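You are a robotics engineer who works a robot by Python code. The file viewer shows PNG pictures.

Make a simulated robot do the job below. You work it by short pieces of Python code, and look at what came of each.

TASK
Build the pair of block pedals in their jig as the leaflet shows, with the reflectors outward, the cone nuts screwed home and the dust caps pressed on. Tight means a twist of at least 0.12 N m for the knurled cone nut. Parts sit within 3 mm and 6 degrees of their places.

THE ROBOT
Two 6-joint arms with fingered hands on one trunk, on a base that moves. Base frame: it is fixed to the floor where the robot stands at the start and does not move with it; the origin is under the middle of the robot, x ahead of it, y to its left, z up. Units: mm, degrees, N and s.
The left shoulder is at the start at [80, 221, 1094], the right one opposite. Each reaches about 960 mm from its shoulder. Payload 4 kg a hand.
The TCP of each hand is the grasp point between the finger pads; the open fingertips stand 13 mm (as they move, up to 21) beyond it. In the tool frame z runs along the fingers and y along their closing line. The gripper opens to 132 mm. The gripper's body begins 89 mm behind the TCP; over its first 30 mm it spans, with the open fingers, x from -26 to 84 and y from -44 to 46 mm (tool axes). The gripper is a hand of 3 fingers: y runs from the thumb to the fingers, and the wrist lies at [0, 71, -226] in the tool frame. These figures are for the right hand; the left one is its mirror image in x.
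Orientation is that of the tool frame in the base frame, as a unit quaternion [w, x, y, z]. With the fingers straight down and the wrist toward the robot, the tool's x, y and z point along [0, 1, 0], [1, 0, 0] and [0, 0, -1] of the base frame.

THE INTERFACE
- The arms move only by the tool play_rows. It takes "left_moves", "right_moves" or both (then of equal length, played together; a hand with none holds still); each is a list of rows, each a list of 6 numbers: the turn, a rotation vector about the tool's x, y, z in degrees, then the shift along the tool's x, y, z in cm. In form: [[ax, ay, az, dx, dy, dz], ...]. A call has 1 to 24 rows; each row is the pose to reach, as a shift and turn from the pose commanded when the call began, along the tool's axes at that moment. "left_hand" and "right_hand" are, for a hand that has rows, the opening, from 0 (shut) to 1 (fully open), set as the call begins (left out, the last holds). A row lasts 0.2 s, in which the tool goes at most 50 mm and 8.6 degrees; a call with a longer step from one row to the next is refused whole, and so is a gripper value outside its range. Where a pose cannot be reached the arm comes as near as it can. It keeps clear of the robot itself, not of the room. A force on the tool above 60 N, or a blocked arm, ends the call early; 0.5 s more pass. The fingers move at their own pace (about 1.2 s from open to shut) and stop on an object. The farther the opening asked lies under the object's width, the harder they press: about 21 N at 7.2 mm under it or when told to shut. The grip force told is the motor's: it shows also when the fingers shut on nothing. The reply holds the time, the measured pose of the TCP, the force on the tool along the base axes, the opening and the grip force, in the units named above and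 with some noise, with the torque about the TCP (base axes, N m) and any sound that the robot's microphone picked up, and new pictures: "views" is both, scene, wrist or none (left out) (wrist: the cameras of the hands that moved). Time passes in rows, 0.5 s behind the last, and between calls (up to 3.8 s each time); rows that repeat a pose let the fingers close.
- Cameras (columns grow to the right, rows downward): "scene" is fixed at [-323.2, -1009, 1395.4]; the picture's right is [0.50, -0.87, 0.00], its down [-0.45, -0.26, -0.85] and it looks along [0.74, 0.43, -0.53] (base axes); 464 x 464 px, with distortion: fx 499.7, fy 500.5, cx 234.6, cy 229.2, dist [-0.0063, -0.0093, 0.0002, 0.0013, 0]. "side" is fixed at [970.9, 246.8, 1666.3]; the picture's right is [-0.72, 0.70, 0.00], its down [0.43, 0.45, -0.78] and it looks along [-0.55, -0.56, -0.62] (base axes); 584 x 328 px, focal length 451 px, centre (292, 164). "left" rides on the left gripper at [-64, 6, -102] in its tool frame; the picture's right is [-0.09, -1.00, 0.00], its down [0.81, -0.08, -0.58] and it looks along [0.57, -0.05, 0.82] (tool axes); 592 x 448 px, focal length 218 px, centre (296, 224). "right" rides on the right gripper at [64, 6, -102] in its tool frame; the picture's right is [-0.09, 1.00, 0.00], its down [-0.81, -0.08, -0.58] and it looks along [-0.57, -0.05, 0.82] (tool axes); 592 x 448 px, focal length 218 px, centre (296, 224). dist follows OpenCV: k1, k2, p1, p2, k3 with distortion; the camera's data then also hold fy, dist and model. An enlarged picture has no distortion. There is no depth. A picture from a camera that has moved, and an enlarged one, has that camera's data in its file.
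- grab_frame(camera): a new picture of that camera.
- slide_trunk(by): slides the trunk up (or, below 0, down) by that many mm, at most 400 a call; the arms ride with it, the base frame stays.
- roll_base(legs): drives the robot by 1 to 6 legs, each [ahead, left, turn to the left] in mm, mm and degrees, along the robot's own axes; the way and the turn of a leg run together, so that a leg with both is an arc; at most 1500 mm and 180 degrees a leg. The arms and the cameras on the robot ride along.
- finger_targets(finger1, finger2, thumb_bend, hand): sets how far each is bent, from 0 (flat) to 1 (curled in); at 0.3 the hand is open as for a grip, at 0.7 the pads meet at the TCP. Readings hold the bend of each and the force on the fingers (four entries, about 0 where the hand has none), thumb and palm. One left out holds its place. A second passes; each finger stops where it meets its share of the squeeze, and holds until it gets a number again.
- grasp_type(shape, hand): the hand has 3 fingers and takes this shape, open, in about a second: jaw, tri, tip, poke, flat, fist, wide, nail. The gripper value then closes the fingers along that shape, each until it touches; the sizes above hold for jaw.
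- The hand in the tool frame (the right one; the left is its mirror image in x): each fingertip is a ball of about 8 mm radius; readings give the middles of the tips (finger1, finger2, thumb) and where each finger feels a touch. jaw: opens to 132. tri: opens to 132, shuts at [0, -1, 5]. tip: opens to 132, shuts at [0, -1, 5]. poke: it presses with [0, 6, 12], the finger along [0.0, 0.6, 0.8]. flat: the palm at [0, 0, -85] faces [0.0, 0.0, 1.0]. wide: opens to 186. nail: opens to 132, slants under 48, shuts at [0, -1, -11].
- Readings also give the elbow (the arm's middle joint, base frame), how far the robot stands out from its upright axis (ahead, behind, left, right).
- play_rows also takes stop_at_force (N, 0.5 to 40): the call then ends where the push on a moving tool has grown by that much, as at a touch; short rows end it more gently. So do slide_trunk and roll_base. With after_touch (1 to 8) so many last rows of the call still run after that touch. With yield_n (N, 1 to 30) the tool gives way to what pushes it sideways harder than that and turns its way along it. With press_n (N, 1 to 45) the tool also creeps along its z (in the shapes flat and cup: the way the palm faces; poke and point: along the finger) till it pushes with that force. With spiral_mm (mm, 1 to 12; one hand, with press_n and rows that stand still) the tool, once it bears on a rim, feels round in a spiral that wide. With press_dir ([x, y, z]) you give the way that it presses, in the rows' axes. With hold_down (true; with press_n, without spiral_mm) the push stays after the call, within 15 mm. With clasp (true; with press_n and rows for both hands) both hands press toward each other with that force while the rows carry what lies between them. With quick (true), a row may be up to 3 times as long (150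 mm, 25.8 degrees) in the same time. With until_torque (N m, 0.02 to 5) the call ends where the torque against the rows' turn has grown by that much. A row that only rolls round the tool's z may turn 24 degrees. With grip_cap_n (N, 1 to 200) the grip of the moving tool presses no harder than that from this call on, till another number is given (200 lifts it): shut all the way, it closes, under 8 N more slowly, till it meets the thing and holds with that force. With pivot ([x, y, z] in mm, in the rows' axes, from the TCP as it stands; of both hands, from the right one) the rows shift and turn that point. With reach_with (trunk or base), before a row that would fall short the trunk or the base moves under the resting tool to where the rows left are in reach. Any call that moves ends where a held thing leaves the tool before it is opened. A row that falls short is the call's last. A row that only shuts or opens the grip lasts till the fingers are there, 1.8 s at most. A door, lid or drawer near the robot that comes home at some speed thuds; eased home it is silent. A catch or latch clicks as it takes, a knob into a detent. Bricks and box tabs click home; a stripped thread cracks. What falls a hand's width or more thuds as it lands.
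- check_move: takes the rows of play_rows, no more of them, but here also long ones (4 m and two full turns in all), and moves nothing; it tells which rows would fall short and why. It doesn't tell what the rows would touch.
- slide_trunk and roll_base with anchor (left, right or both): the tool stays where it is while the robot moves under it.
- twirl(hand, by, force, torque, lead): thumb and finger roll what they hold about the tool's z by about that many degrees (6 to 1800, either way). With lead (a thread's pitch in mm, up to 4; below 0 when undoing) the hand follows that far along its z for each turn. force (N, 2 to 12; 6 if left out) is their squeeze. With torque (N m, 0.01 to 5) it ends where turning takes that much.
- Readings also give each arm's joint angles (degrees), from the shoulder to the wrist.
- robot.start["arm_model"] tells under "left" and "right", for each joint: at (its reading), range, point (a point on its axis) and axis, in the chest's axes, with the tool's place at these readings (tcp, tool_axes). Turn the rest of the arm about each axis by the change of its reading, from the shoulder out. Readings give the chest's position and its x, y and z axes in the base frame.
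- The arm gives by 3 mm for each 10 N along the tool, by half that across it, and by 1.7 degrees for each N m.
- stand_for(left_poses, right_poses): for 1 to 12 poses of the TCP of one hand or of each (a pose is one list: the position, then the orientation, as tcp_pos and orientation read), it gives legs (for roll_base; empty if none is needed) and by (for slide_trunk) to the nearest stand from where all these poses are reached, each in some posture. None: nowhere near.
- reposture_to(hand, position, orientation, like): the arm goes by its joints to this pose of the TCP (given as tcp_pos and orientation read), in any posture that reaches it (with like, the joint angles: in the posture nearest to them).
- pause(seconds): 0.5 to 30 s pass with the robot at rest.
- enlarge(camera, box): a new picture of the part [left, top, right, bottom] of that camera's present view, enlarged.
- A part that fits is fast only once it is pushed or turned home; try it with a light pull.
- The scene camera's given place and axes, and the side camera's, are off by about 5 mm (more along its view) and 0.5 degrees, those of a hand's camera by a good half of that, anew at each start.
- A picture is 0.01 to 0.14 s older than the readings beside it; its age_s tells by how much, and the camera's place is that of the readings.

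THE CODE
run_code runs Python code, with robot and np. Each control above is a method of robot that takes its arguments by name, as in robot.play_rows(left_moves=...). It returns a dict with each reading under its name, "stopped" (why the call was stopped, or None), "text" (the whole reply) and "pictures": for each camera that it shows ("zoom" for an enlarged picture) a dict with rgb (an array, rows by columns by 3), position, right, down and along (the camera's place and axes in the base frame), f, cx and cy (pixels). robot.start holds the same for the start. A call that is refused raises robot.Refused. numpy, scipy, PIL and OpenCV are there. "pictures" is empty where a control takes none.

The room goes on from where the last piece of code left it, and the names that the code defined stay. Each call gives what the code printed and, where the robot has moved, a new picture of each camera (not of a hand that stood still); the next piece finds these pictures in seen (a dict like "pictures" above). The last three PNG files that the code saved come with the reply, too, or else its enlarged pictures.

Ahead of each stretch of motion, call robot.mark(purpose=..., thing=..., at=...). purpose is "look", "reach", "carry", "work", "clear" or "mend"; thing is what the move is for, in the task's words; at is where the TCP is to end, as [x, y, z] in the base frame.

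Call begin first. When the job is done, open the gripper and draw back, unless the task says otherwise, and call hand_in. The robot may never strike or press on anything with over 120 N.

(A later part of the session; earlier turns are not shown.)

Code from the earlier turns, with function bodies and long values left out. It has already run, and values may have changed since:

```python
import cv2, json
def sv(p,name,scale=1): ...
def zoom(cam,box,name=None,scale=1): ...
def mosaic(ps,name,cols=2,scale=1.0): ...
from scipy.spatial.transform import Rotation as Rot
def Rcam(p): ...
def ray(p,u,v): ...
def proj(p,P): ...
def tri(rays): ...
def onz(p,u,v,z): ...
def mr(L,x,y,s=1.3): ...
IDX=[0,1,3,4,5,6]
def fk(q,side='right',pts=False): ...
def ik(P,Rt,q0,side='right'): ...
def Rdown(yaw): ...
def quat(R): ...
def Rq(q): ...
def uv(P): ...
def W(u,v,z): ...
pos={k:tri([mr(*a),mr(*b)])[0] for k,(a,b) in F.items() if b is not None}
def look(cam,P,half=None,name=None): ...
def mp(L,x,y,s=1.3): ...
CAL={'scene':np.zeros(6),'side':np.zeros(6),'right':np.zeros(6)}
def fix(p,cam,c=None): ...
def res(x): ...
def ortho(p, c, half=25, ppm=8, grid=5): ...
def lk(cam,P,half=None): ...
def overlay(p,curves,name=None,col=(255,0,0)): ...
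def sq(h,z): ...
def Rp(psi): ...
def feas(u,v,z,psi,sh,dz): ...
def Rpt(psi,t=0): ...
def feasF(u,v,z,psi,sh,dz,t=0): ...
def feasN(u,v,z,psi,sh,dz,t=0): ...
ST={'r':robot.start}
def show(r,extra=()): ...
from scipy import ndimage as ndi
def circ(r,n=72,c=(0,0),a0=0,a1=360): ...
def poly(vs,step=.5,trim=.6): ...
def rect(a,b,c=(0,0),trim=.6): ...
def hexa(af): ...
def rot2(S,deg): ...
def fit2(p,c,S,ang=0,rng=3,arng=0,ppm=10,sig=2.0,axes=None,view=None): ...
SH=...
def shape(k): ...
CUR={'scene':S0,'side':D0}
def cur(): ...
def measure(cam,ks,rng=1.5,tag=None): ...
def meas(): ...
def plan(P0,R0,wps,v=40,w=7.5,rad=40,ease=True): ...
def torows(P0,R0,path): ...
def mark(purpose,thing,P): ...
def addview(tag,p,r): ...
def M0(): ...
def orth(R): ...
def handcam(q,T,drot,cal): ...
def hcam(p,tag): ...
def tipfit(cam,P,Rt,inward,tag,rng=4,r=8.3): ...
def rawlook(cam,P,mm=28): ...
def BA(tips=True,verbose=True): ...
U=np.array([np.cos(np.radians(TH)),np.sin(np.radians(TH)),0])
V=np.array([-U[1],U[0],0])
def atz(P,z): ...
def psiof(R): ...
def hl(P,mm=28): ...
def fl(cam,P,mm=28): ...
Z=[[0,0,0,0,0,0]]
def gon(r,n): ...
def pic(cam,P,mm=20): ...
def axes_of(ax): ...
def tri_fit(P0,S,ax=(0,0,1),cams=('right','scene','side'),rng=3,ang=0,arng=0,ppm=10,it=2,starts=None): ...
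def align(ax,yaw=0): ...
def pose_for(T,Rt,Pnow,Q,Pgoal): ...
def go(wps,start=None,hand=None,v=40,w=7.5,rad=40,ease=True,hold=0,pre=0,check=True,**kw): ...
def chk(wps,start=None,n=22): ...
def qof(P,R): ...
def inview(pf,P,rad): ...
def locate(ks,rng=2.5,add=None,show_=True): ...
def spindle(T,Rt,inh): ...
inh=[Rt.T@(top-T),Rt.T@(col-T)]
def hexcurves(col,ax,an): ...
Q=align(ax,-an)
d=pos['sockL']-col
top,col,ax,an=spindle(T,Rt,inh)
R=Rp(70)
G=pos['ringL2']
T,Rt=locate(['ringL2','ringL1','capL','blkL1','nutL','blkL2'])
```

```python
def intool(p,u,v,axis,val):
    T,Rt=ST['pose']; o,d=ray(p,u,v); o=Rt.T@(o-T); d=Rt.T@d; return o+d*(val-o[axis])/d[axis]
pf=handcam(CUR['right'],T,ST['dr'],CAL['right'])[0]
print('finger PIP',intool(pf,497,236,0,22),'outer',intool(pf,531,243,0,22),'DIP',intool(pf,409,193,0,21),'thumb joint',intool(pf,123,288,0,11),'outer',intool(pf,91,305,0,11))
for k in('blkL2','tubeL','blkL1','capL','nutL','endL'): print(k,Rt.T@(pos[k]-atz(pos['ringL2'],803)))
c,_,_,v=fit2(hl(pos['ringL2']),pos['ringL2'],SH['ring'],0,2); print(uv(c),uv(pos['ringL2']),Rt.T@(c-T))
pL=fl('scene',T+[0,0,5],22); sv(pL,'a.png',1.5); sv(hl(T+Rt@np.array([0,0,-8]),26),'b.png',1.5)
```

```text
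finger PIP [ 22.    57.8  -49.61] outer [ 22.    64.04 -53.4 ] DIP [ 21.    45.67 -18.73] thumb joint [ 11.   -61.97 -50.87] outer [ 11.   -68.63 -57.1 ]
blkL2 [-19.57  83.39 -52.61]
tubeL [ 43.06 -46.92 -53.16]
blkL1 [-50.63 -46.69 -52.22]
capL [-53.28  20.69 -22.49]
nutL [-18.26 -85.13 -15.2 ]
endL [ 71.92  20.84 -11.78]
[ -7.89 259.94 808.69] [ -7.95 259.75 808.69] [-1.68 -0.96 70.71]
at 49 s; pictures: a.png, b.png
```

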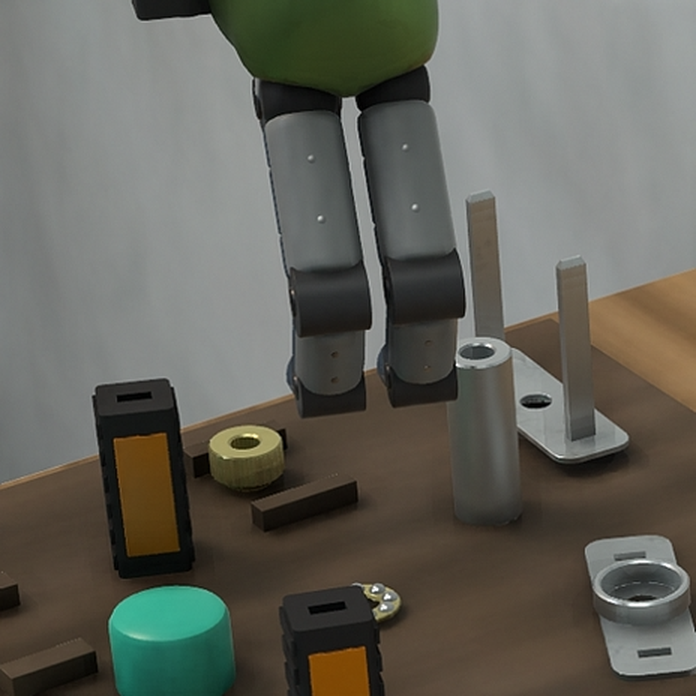

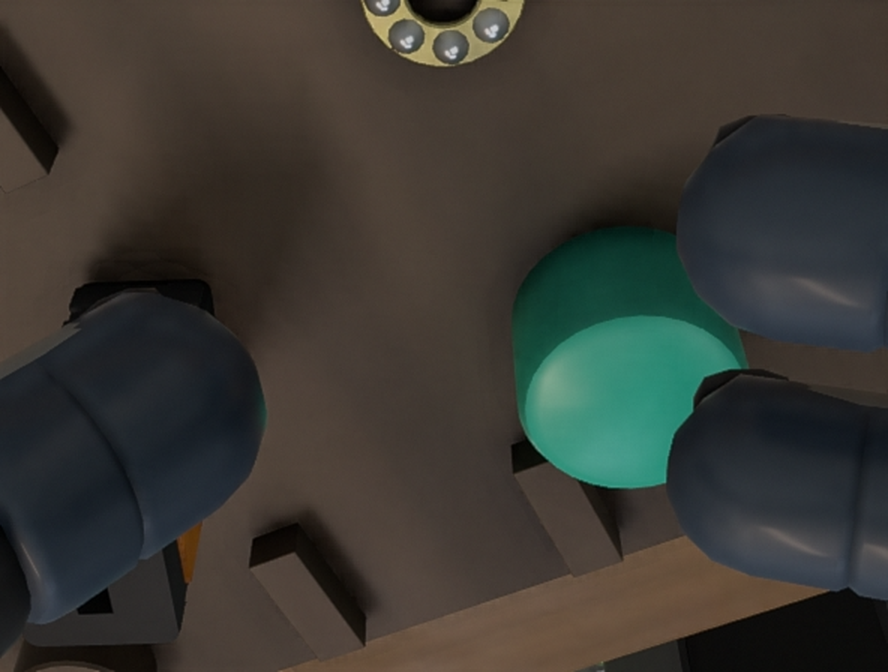

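```python
R=Rp(80); G=pos['ringL2']-R@np.array([0,1.0,0])
mark('reach','ball ring',atz(G,803))
go([(atz(G,860),R,10),(atz(G,808),R)],start=(T,Rt),v=20,w=5)
T,Rt=locate(['ringL2','ringL1','capL','blkL1','nutL'])
print('ring in tool',Rt.T@(pos['ringL2']-T))
mosaic([hl(T,35),fl('scene',T,35),fl('side',T,45)],'b.png',2)
```

```text
t 50.5 stop None | uvz [ -6.61 263.1  809.4 ] psi 80.23 tilt uv [ 0.47 -0.06] | F [0.5 0.1 0.2] T [-0.02, -0.01, -0.02]
   gap 30.3 grip 0.0 tips [[11.9, 24.0, -10.3], [-12.8, 23.3, -11.3], [-0.4, -24.2, -12.0]] ff [0.0, 0.0, 0.1, 0.0, 0.0, 0.1] q [17.6, -9.8, 0.0, 92.7, 40.0, -74.7, 96.3] chest z 1492.3
   > right joints allow a turn about the tool's z of: [60.0, -70.0]
located [ -7.12 263.13 809.21] psi 80.32 tilt [ 0.5  -0.16] corr [-0.73  0.24 -0.11] res {'ringL2': 0.22, 'ringL1': 0.22, 'capL': 0.07, 'blkL1': 0.04, 'nutL': 0.11}
ring in tool [-0.26  3.47  0.52]
at 50 s; pictures: scene, right, side, b.png
```

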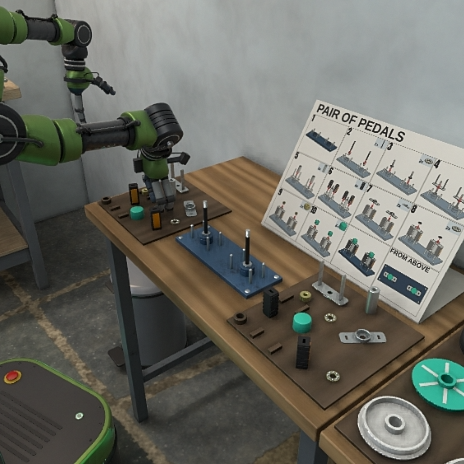

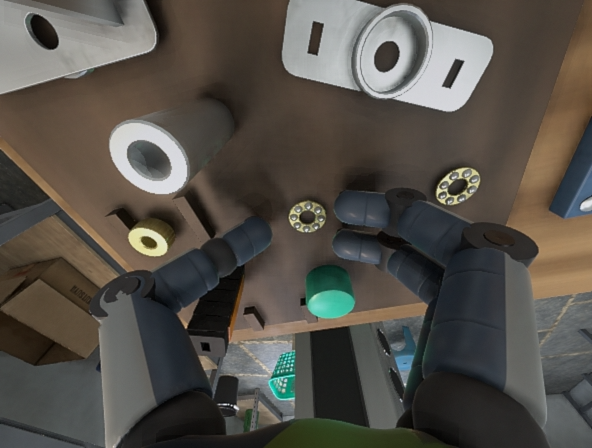

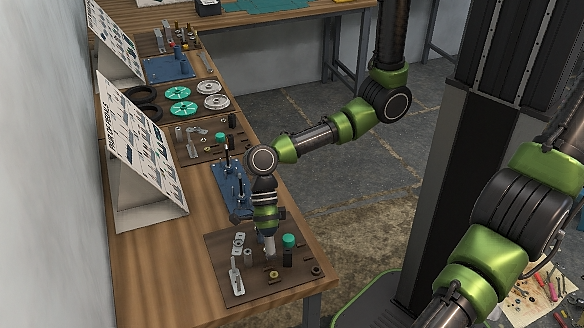

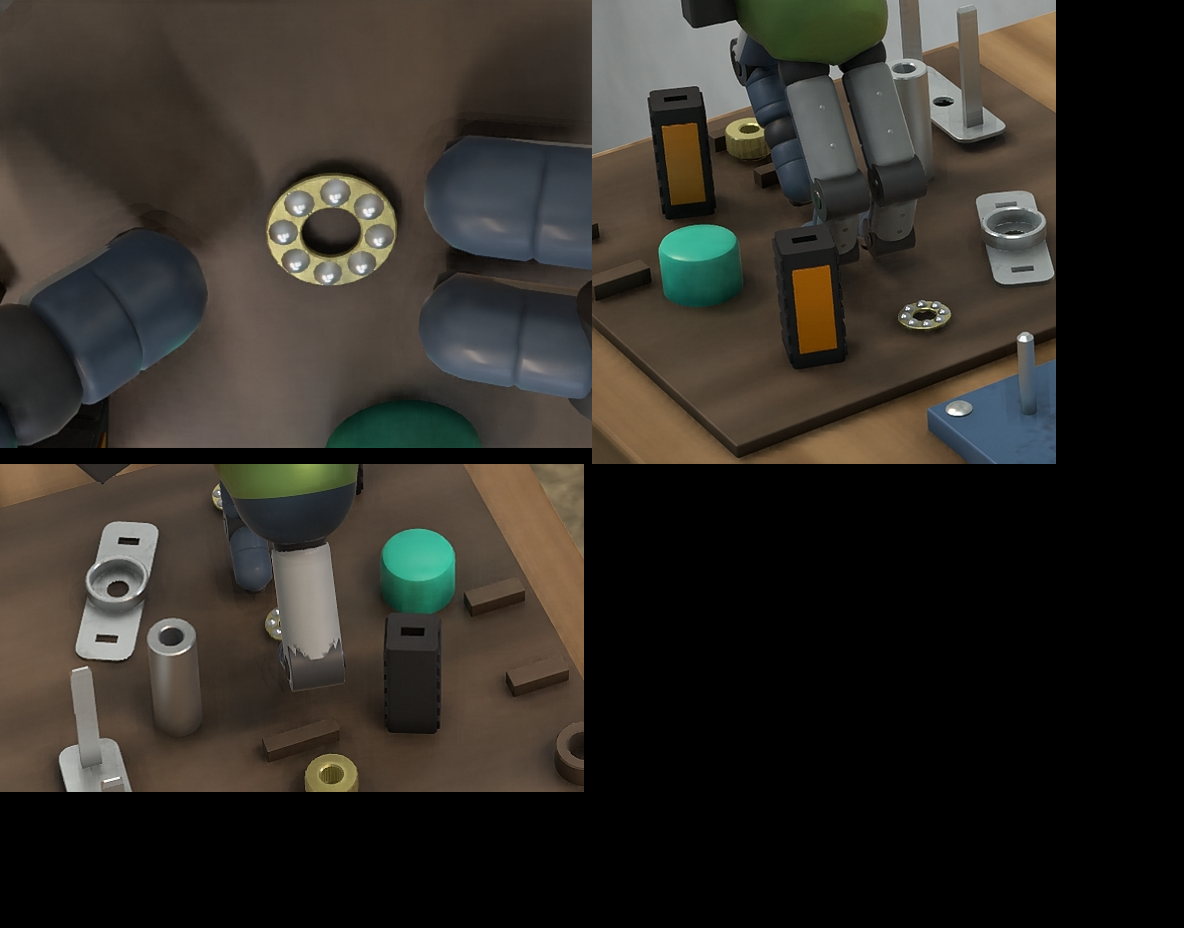

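```python
def cmdpose():
    def tips(row): return np.array([v for k,v in robot.check_move(right_moves=[row]).items() if k.startswith('right fingertips')][0],float)
    t0=tips([0,0,0,0,0,0]); z=(tips([0,0,0,0,0,-300])-t0).mean(0); x=(tips([0,0,0,300,0,0])-t0).mean(0)
    z=-z/np.linalg.norm(z); x=x/np.linalg.norm(x); R=orth(np.array([x,np.cross(z,x),z]).T)
    ts=[t0.mean(0)]
    for d in (.25,.5,.75):
        s=R.T@np.array([d,d,d]); ts.append(tips([0,0,0,*[float(a) for a in s/10]]).mean(0)-d)
    return np.mean(ts,0)-R@np.mean(ST['r']['right_fingertips'],0),R
def qexact(P,R):
    return ik(np.array(P)-np.array(ST['r']['chest position']),R,ST['r']['right_joint angles'])[0]
LOG=[]
def err(tag=''):
    Pc,Rc=cmdpose(); T,Rt=ST['pose']; qa=qexact(T,Rt); qc=qexact(Pc,Rc)
    print('cmd',uv(Pc),'psi %.2f'%psiof(Rc),'tilt',np.degrees([Rc[:,2]@U,Rc[:,2]@V]),'| err uvz',uv(T)-uv(Pc),'dq',(qa-qc)[IDX])
    LOG.append((tag,qc,qa,Pc,Rc,T,Rt)); return Pc,Rc
Pc,Rc=err('ringL2 low')
```

```text
Traceback (most recent call last):
  File "code43", line 16, in <module>
    Pc,Rc=err('ringL2 low')
          ~~~^^^^^^^^^^^^^^
  File "code43", line 13, in err
    Pc,Rc=cmdpose(); T,Rt=ST['pose']; qa=qexact(T,Rt); qc=qexact(Pc,Rc)
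          ~~~~~~~^^
  File "code43", line 3, in cmdpose
    t0=tips([0,0,0,0,0,0]); z=(tips([0,0,0,0,0,-300])-t0).mean(0); x=(tips([0,0,0,300,0,0])-t0).mean(0)
                               ~~~~^^^^^^^^^^^^^^^^^^
  File "code43", line 2, in tips
    def tips(row): return np.array([v for k,v in robot.check_move(right_moves=[row]).items() if k.startswith('right fingertips')][0],float)
                                                 ~~~~~~~~~~~~~~~~^^^^^^^^^^^^^^^^^^^
Refused: -300 is not a number from -150 to 150
at 50 s; pictures: scene, side
```

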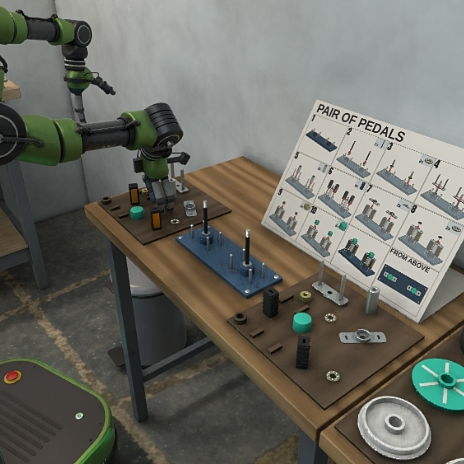

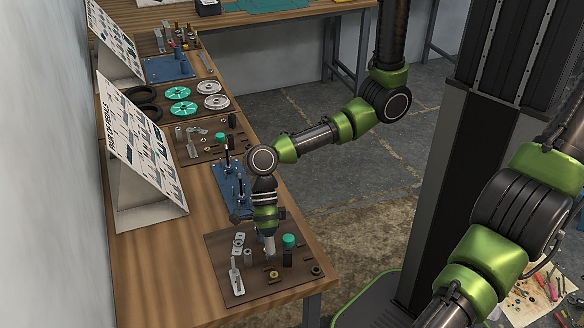

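```python
import time
def cmdpose():
    def tips(row): return np.array([v for k,v in robot.check_move(right_moves=[row]).items() if k.startswith('right fingertips')][0],float)
    t0=tips([0,0,0,0,0,0]); z=(tips([0,0,0,0,0,-149])-t0).mean(0); x=(tips([0,0,0,149,0,0])-t0).mean(0)
    z=-z/np.linalg.norm(z); x=x/np.linalg.norm(x); R=orth(np.array([x,np.cross(z,x),z]).T)
    ts=[t0.mean(0)]
    for d in (.33,.67):
        s=R.T@np.array([d,d,d]); ts.append(tips([0,0,0,*[float(a) for a in s/10]]).mean(0)-d)
    return np.mean(ts,0)-R@np.mean(ST['r']['right_fingertips'],0),R
t=time.time(); Pc,Rc=err('ringL2 low'); print(time.time()-t)
```

```text
cmd [ -8.14 262.79 809.14] psi 80.27 tilt [ 0.27 -0.01] | err uvz [1.01 0.34 0.07] dq [-0.16  0.03  0.   -0.14  0.22 -0.02]
1.9664769172668457
at 50 s; pictures: scene, side
```

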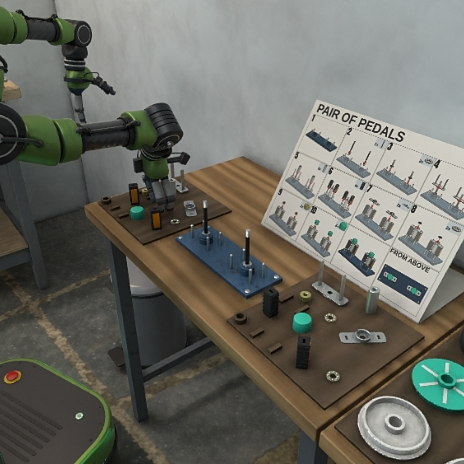

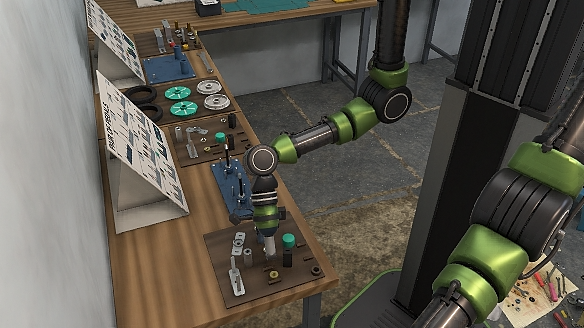

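```python
row=[0,0,0,-0.02,0.22,0.2]
r=show(robot.play_rows(right_moves=[row]*3,press_n=3))
r=show(robot.play_rows(right_moves=Z*3,right_hand=0.0,grip_cap_n=5,press_n=3))
T,Rt=locate(['ringL1','capL','blkL1','nutL'])
c,_,s,v=fit2(hl(pos['ringL2']),pos['ringL2'],SH['ring'],0,4); print(uv(c),s,Rt.T@(c-T))
mosaic([hl(T,25),fl('side',T,25),v],'b.png',2)
```

```text
t 51.3 stop None | uvz [ -8.5  260.36 804.3 ] psi 80.23 tilt uv [ 0.47 -0.06] | F [-0.13  0.05  0.6 ] T [0.0, 0.01, -0.03]
   gap 30.3 grip 0.0 tips [[11.9, 24.0, -10.3], [-12.8, 23.3, -11.3], [-0.4, -24.2, -12.0]] ff [0.0, 0.0, 0.0, 0.1, 0.5, 0.0] q [18.1, -9.8, 0.0, 92.0, 40.2, -74.5, 95.4] chest z 1492.3
   > right_mean force: [-0.24, -0.15, 0.3]
   > right_touch: [-, -, [-5.7, -23.0, -1.1]]
   > right joints allow a turn about the tool's z of: [60.0, -80.0]
t 53.1 stop None | uvz [ -8.41 260.39 804.5 ] psi 80.23 tilt uv [ 0.58 -0.05] | F [-0.16  0.91  1.9 ] T [0.01, 0.02, 0.03]
   gap 8.8 grip 4.8 tips [[11.8, 12.8, -11.7], [-11.7, 11.8, -10.7], [0.0, -11.9, -12.7]] ff [3.4, 3.2, 0.0, 0.0, 6.3, 0.0] q [18.2, -9.8, 0.0, 91.9, 40.3, -74.5, 95.3] chest z 1492.3
   > right_mean force: [0.16, 0.05, 3.35]
   > right_touch: [[6.8, 7.9, -3.2], [-7.5, 7.0, -3.3], [0.8, -8.6, -4.3]]
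   > right joints allow a turn about the tool's z of: [60.0, -80.0]
located [ -7.97 260.36 804.91] psi 80.24 tilt [ 0.51 -0.04] corr [ 0.05 -0.17  0.4 ] res {'ringL1': 0.09, 'capL': 0.11, 'nutL': 0.16}
[ -7.78 259.66 808.69] 0.8270530639716768 [ 0.34  0.65 -3.78]
at 53 s; pictures: scene, right, side, b.png
```

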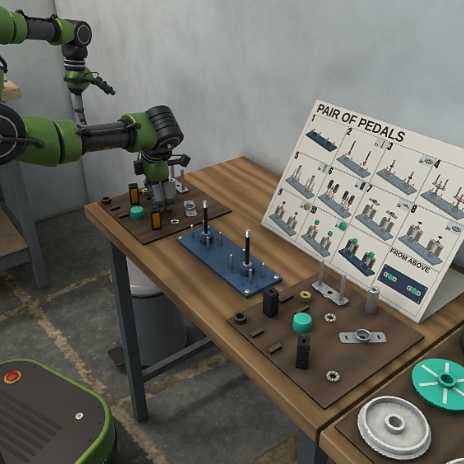

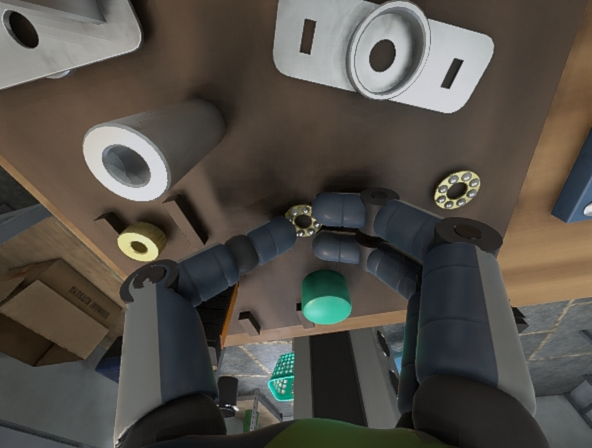

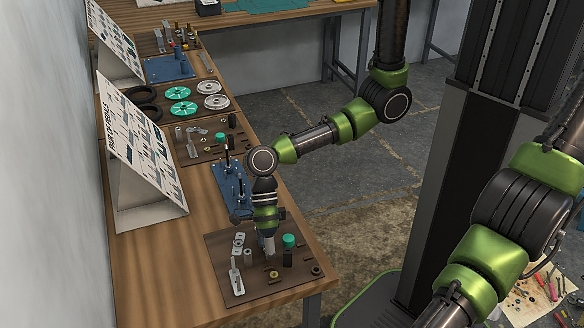

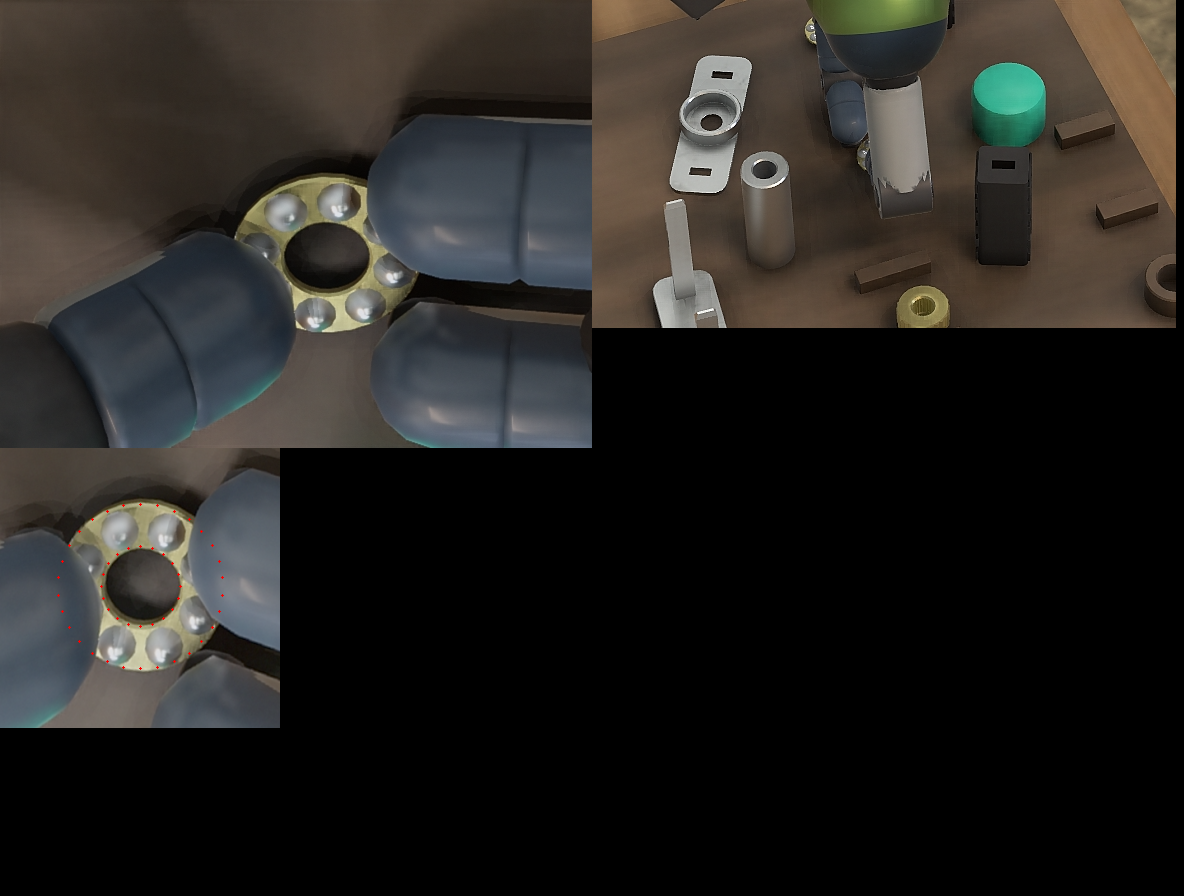

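```python
ring_in=Rt.T@(c-T)
def sptop(k,cams=('scene','side'),rng=2.5):
    P,ims,_=tri_fit(pos.get(k,atz(pos['sock'+k[-1]],907.75)),circ(3.97,36),cams=cams,rng=rng); return P,ims
pos['topL'],i1=sptop('topL'); pos['topR'],i2=sptop('topR'); mosaic(i1+i2,'a.png',4)
R=Rp(15); G=atz(pos['topL'],907.75+9)-R@ring_in
mark('carry','ball ring',G)
S=cmdpose()
r=go([(atz(T,830),S[1])],start=S,v=8,ease=False) if False else None
path=[(atz(S[0],S[0][2]+8*k),S[1]) for k in (0.5,1.25,2.25,3.5)]
path+=plan(*path[-1],[(atz(T,935),Rp(65),50),(atz(G,940),R,20),(G,R)],v=26,w=6)
def play(path,S,hand=None,check=True,**kw):
    rows=torows(*S,path)
    if check:
        c=robot.check_move(right_moves=rows)
        if 'every row is in reach' not in c['text']: raise RuntimeError(c['text'])
    if hand is not None: kw['right_hand']=float(hand)
    return show(robot.play_rows(right_moves=rows,**kw))
print(len(path)); r=play(path,S)
T,Rt=locate(['riv_LF','riv_LN','ringL1','blkL2','capL']); err('ring hover')
mosaic([hl(T,25),fl('scene',T,25),fl('side',T,25)],'b.png',2)
```

```text
fit [ -0.11  69.85 907.71] miss [0.02 0.02] ang [0.0, 0.0] score [0.73, 0.84]
  fit [ -0.12 -70.03 907.71] miss [0.07 0.07] ang [0.0, 0.0] score [0.63, 0.79]
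20
t 57.7 stop None | uvz [ -0.71  69.44 914.  ] psi 15.26 tilt uv [ 0.1  -0.05] | F [-0.28 -0.12 -0.6 ] T [0.01, 0.0, 0.0]
   gap 7.5 grip 4.9 tips [[11.9, 13.6, -9.6], [-11.7, 11.8, -10.7], [-0.5, -11.5, -12.2]] ff [2.5, 2.5, 0.1, 0.0, 4.0, 0.1] q [46.7, -15.0, 0.0, 114.5, 26.2, -68.6, 137.7] chest z 1492.3
   > right_touch: [[7.3, 7.4, -3.6], [-7.1, 6.9, -2.7], [2.0, -8.4, -3.3]]
   > right joints allow a turn about the tool's z of: [20.0, -70.0]
located [  0.1   69.57 913.41] psi 15.18 tilt [ 0.14 -0.09] corr [ 0.48  0.02 -0.58] res {'riv_LF': 0.19, 'ringL1': 0.15, 'blkL2': 0.12, 'capL': 0.2}
cmd [  0.49  70.19 913.5 ] psi 14.99 tilt [0.01 0.01] | err uvz [-0.38 -0.62 -0.09] dq [ 0.15 -0.09  0.04  0.18  0.04 -0.43]
at 58 s; pictures: scene, right, side, a.png, b.png
```

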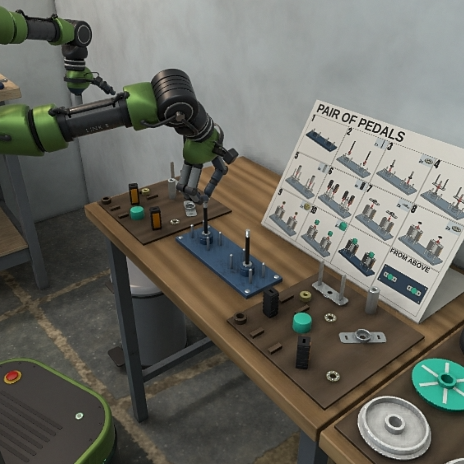

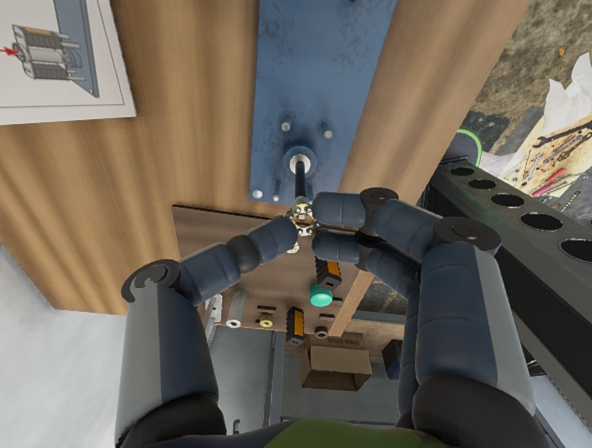

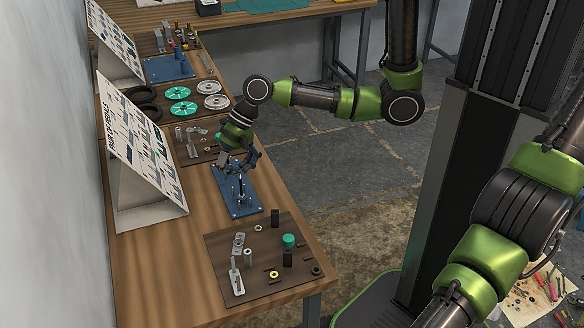

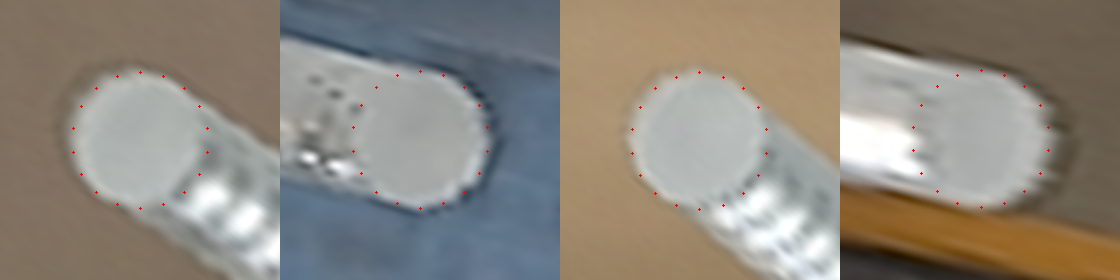

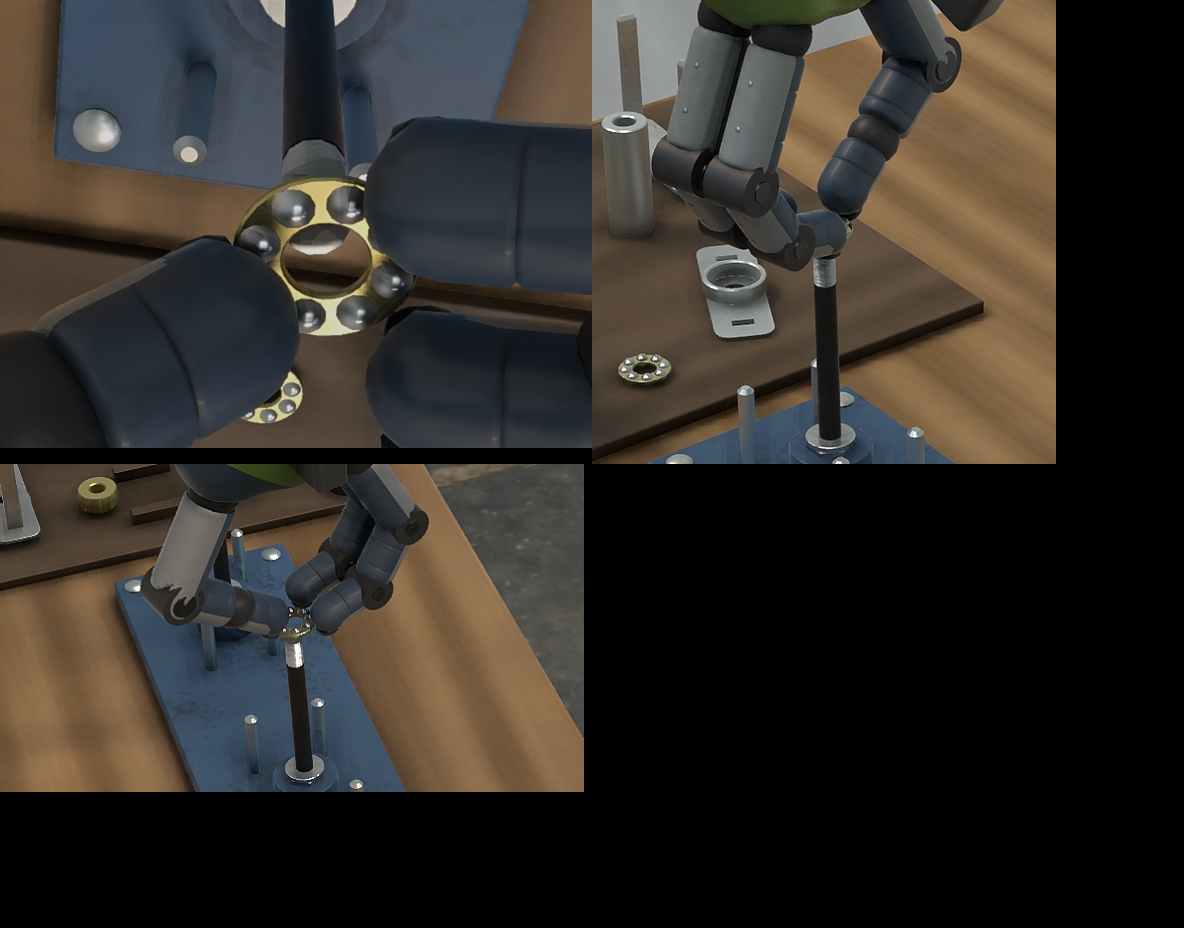

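```python
from scipy.optimize import minimize
def S3(S,z=0):  # outline -> 3d points and tangents
    return np.c_[S[:,:2],np.full(len(S),z),-S[:,3],S[:,2],np.zeros(len(S))]
def seg3(a,b,n=12):
    a=np.array(a,float);b=np.array(b,float);t=(b-a)/np.linalg.norm(b-a); return np.array([np.r_[a+(b-a)*s,t] for s in np.linspace(0,1,n)])
def frame(ang=0,ax=(0,0,1)):
    e1,e2=axes_of(ax); return np.array([e1,e2,np.cross(e1,e2)]).T@Rot.from_euler('z',ang,degrees=True).as_matrix()
def fit3(ps,Ms,P,R,free=(0,1,2,3,4,5),sigs=(.35,.15),size=10,prior=None,weights=None):
    """rigid edge fit of model(s) Ms in pictures ps; P,R the start"""
    if not isinstance(Ms,list): Ms=[Ms]*len(ps)
    P=np.array(P,float); x=np.zeros(6); B=np.array([U,V,[0,0,1]]).T; k=np.degrees(1/size); weights=weights or [1]*len(ps)
    def pose(x): return P+B@x[:3],Rot.from_rotvec(B@np.radians(x[3:]*k)).as_matrix()@R
    for sg in sigs:
        G=[]
        for p in ps:
            ppm=p['f']/((P-p['position'])@p['along']); L=np.sqrt(np.clip(np.asarray(p['rgb'],np.float32),1,255)); s=max(sg*ppm,.9)
            G.append([(ndi.gaussian_filter(L[...,c],s,order=(0,1))*s,ndi.gaussian_filter(L[...,c],s,order=(1,0))*s) for c in range(3)])
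        def score(y,each=False):
            z=x.copy(); z[list(free)]=y; Pp,Rr=pose(z); out=[]
            for p,g,M in zip(ps,G,Ms):
                X=Pp+M[:,:3]@Rr.T; a=proj(p,X); t=proj(p,X+.1*M[:,3:]@Rr.T)-a; t/=np.linalg.norm(t,axis=1)[:,None]+1e-9; e=0
                for gx,gy in g:
                    d=ndi.map_coordinates(gx,[a[:,1],a[:,0]],order=1)*t[:,1]-ndi.map_coordinates(gy,[a[:,1],a[:,0]],order=1)*t[:,0]; e=e+d*d
                out.append((e**.35).mean())
            return out if each else -np.dot(out,weights)+(0 if prior is None else np.sum((z/np.array(prior))**2)*.01)
        y=x[list(free)]
        for rep in range(2):
            o=minimize(score,y,method='Nelder-Mead',options={'initial_simplex':y+np.r_[np.zeros((1,len(y))),np.eye(len(y))*sg*1.5],'xatol':.004,'fatol':1e-6,'maxfev':1500}); y=o.x
        x[list(free)]=y
    Pp,Rr=pose(x); ims=[]
    for p,M in zip(ps,Ms):
        im=(255*(np.asarray(p['rgb'])/255.)**.75).astype(np.uint8); a=proj(p,Pp+M[:,:3]@Rr.T); c=(a.min(0)+a.max(0))/2; h=(a.max(0)-a.min(0)).max()*.65+4; s=420/(2*h)
        im=cv2.warpAffine(im,np.array([[s,0,210-s*c[0]],[0,s,210-s*c[1]]]),(420,420),flags=cv2.INTER_CUBIC)
        for q in ((a-c)*s+210)[::2]: cv2.circle(im,(int(round(q[0])),int(round(q[1]))),1,(255,0,0),-1)
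        ims.append(im)
    print('  fit3',uv(Pp),'lean',np.degrees([Rr[:,2]@U,Rr[:,2]@V]),'ang %.2f'%np.degrees(np.arctan2(Rr[:,0]@V,Rr[:,0]@U)),'scores',np.round(score(y,True),2))
    return Pp,Rr,ims
RING=np.r_[S3(circ(10.25,90)),S3(circ(4.65,60))]
c0=T+Rt@ring_in
ps=[hl(c0,16),fl('side',c0,16)]
Pr,Rr,ims=fit3(ps,RING,c0,frame(),free=(0,1,2,3,4),weights=[1,.5]); print(Rt.T@(Pr-T))
Pr2,Rr2,ims2=fit3(ps[:1],RING,c0,frame(),free=(0,1,2,3,4)); print(Rt.T@(Pr2-T))
mosaic(ims+ims2,'a.png',3)
```

```text
fit3 [ -0.49  68.52 916.85] lean [-4.42 -2.65] ang -0.10 scores [1.06 0.61]
[ 0.87  0.84 -3.44]
  fit3 [ -0.46  68.29 917.21] lean [-4.92 -2.81] ang -0.12 scores [1.07]
[ 1.1   0.87 -3.8 ]
at 58 s; pictures: a.png
```

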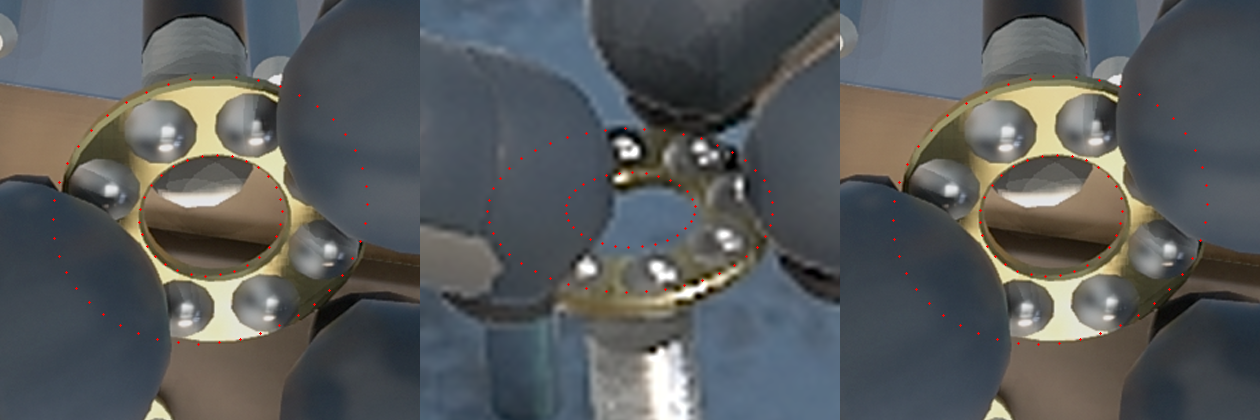

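```python
d=pos['topL']-Pr; d[2]=0
mark('carry','ball ring',atz(T+d,837))
go([(T+d+[0,0,-3],Rt,1),(T+d+[0,0,-19],Rt)],start=(T,Rt),v=4,ease=False,stop_at_force=2)
T,Rt=locate(['riv_LF','riv_LN','ringL1','blkL2','capL'])
mosaic([hl(T,25),fl('side',T,20)],'b.png',2)
```

```text
t 59.1 stop None | uvz [  0.74  72.21 894.2 ] psi 15.26 tilt uv [ 0.1  -0.05] | F [-0.28  0.42 -0.2 ] T [-0.01, 0.0, -0.01]
   gap 7.5 grip 4.9 tips [[11.9, 13.6, -9.6], [-11.7, 11.8, -10.7], [-0.5, -11.5, -12.2]] ff [2.4, 2.4, 0.0, 0.0, 4.0, 0.0] q [46.4, -15.0, 0.0, 111.4, 26.6, -65.6, 136.5] chest z 1492.3
   > right_touch: [[6.9, 7.6, -3.4], [-6.6, 7.2, -3.2], [2.2, -8.2, -3.0]]
   > right joints allow a turn about the tool's z of: [20.0, -80.0]
located [  0.73  71.34 893.72] psi 15.15 tilt [ 0.14 -0.02] corr [-0.71 -0.53 -0.45] res {'riv_LF': 0.03, 'ringL1': 0.18, 'blkL2': 0.07, 'capL': 0.14}
at 59 s; pictures: scene, right, side, b.png
```

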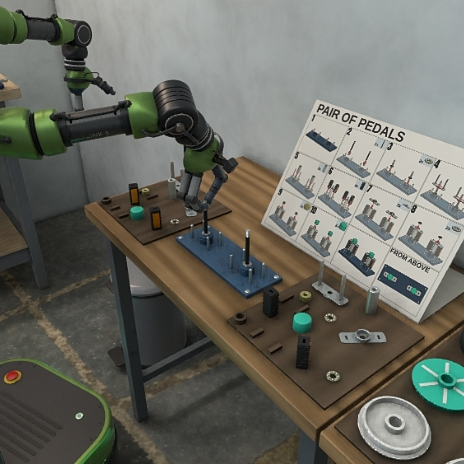

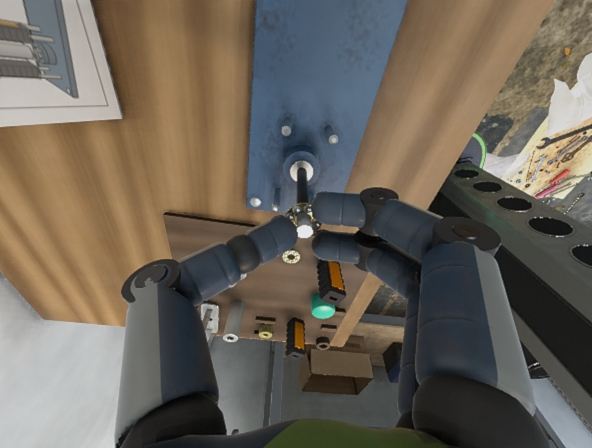

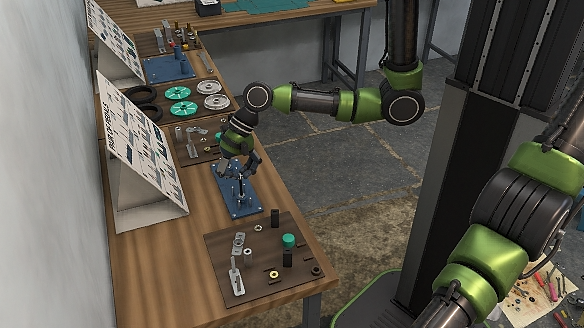

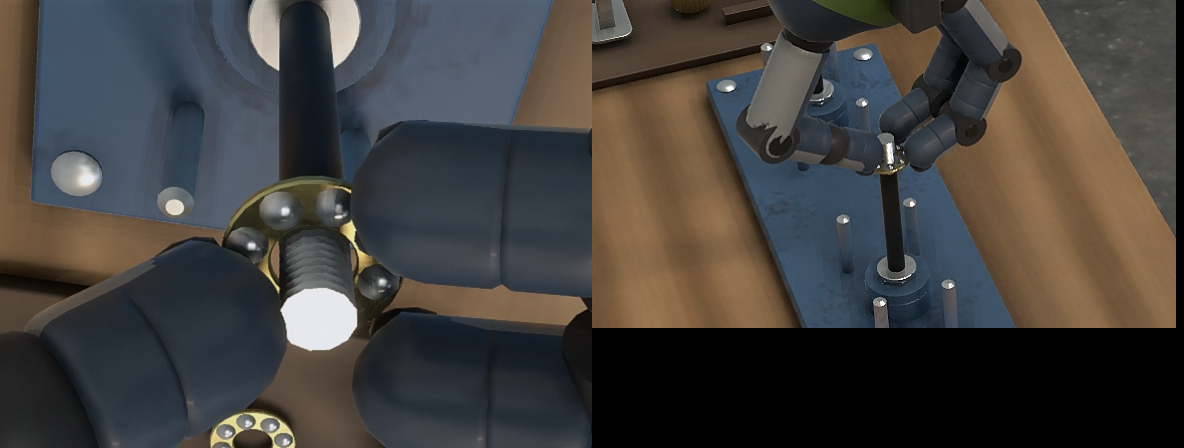

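```python
mark('carry','ball ring',T-[0,0,49])
r=show(robot.slide_trunk(by=-49,stop_at_force=3))
T,Rt=locate(['riv_LF','riv_LN','ringL1','blkL2','capL'])
mosaic([hl(T,35),fl('side',T,30),fl('scene',T,30)],'b.png',2)
R=Rp(0)
for k in('blkR2','capR','endR'): print(k,R.T@(pos[k]-atz(pos['ringR2'],804)))
print(chk([(atz(T,935),Rp(10)),(atz(pos['ringR2'],930),R),(atz(pos['ringR2'],803),R)]))
```

```text
t 62.9 stop None | uvz [  1.47  71.76 844.4 ] psi 15.26 tilt uv [ 0.1  -0.05] | F [ 0.02  0.22 -0.2 ] T [-0.02, 0.0, 0.01]
   gap 7.1 grip 3.3 tips [[12.3, 13.4, -10.7], [-11.7, 12.4, -10.2], [-0.5, -11.5, -12.2]] ff [2.7, 1.2, 0.0, 0.0, 3.1, 0.0] q [46.3, -15.0, 0.0, 111.2, 26.6, -65.4, 136.5] chest z 1444.2
   > right_touch: [[7.0, 8.2, -2.1], [-6.1, 6.2, -2.6], [1.1, -7.9, -4.1]]
located [  1.23  71.3  844.33] psi 15.21 tilt [0.1  0.08] corr [-0.53 -0.08 -0.14] res {'ringL1': 0.18, 'blkL2': 0.05, 'capL': 0.13}
blkR2 [-47.69  19.25 -51.69]
capR [-108.21  -39.31  -21.94]
endR [ -28.48 -101.72  -10.2 ]
every row is in reach /16
at 63 s; pictures: scene, right, left, side, b.png
```

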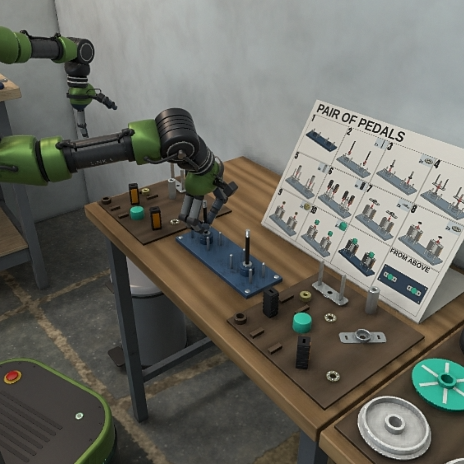

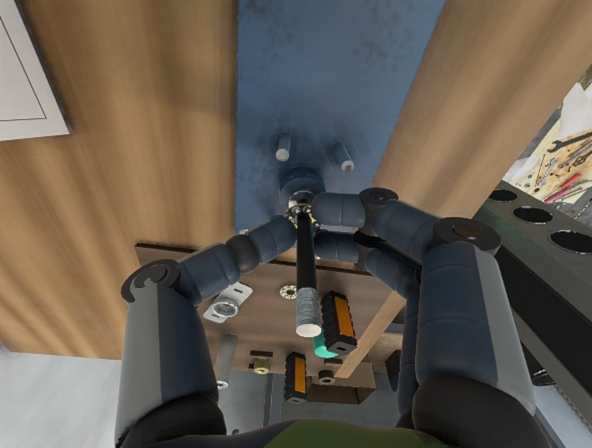

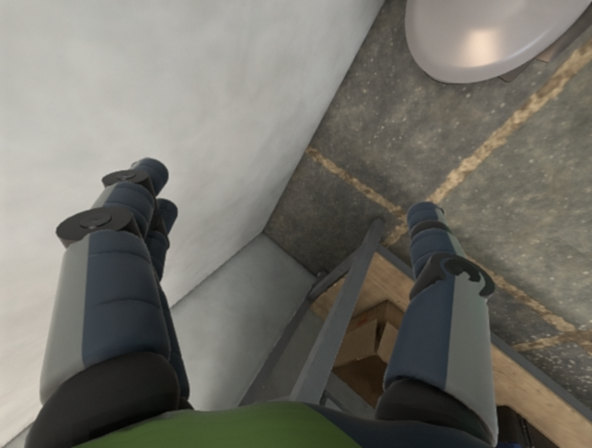

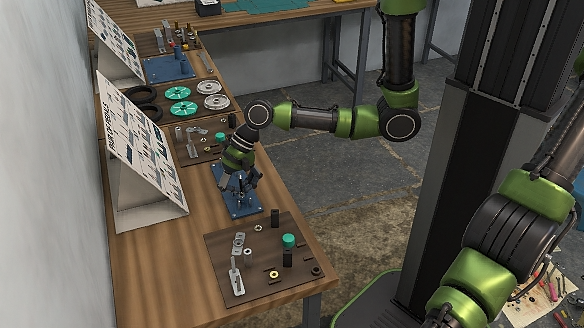

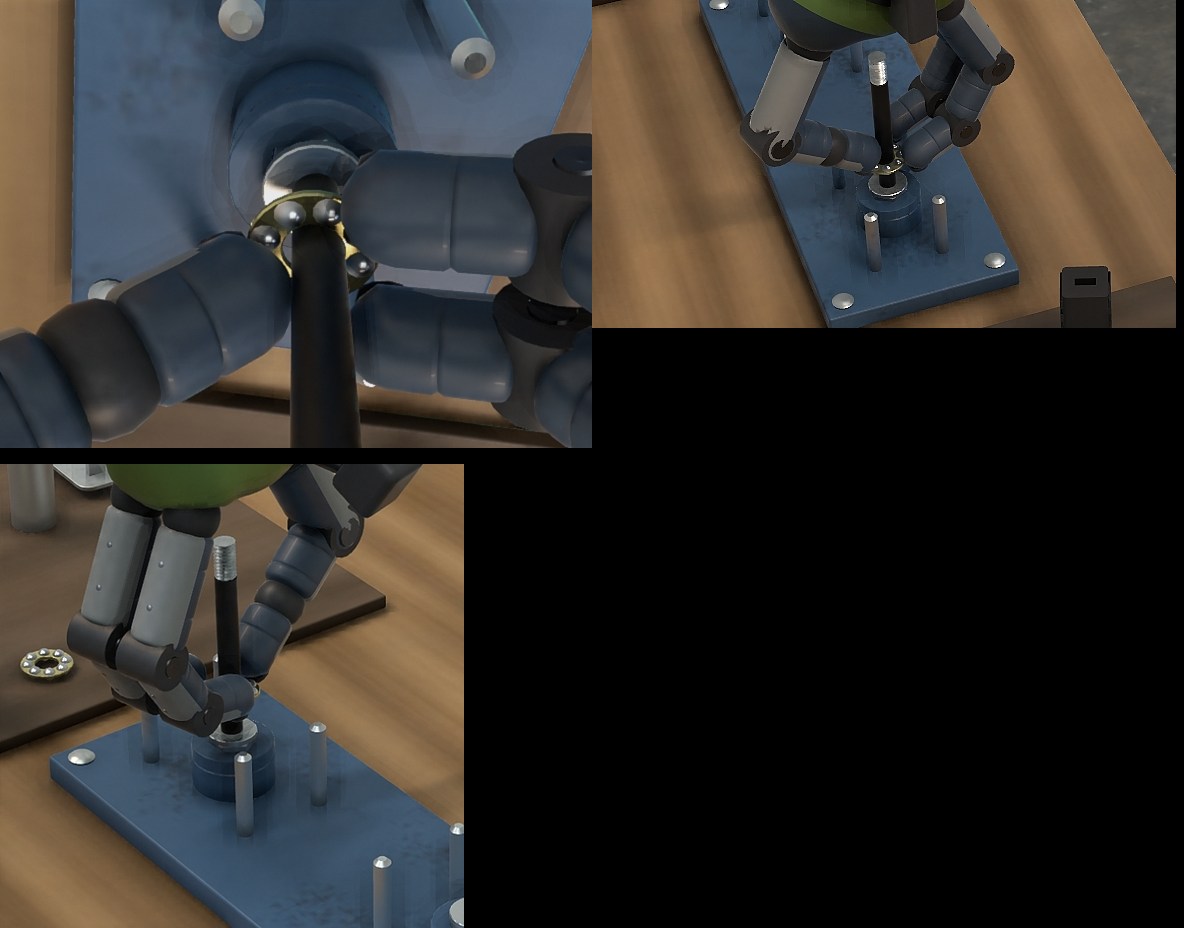

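```python
S=cmdpose(); R=Rp(0); G=pos['ringR2']-R@np.array([0,0.8,0])
mark('reach','ball ring',atz(G,804))
go([(atz(S[0],935),Rp(12),22),(atz(G,925),R,35),(atz(G,808),R)],start=S,hand=0.235,pre=1,v=36)
T,Rt=locate(['ringR2','blkR2','capR','ringR1','nutR']); err('ringR2 low')
c,_,s,v=fit2(hl(pos['ringR2']),pos['ringR2'],SH['ring'],0,3); print('ring in tool',Rt.T@(c-T))
mosaic([hl(T,35),fl('scene',T,35),look('scene',atz(pos['sockL'],834),14)],'b.png',2)
```

```text
t 68.5 stop None | uvz [ -57.91 -351.41  807.4 ] psi 0.21 tilt uv [-0.16 -0.03] | F [-1.09 -0.24  0.4 ] T [-0.03, 0.01, 0.02]
   gap 30.6 grip 0.1 tips [[11.9, 23.0, -10.0], [-11.7, 24.1, -11.3], [-0.5, -25.1, -11.6]] ff [0.0, 0.0, 0.0, 0.0, 0.0, 0.0] q [91.6, 31.8, 0.0, 45.8, 40.7, -67.2, 97.9] chest z 1443.9
   > right joints allow a turn about the tool's z of: [50.0, -30.0]
located [ -58.65 -352.59  806.82] psi 0.10 tilt [-0.15 -0.01] corr [-1.11 -0.61 -0.51] res {'ringR2': 0.13, 'capR': 0.08, 'ringR1': 0.07, 'nutR': 0.12}
cmd [ -57.95 -352.16  807.7 ] psi 0.01 tilt [ 0.   -0.01] | err uvz [-0.7  -0.43 -0.88] dq [ 0.03  0.18 -0.42 -0.08  0.09 -0.22]
ring in tool [-0.55 -0.07 -1.89]
at 69 s; pictures: scene, right, side, b.png
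```

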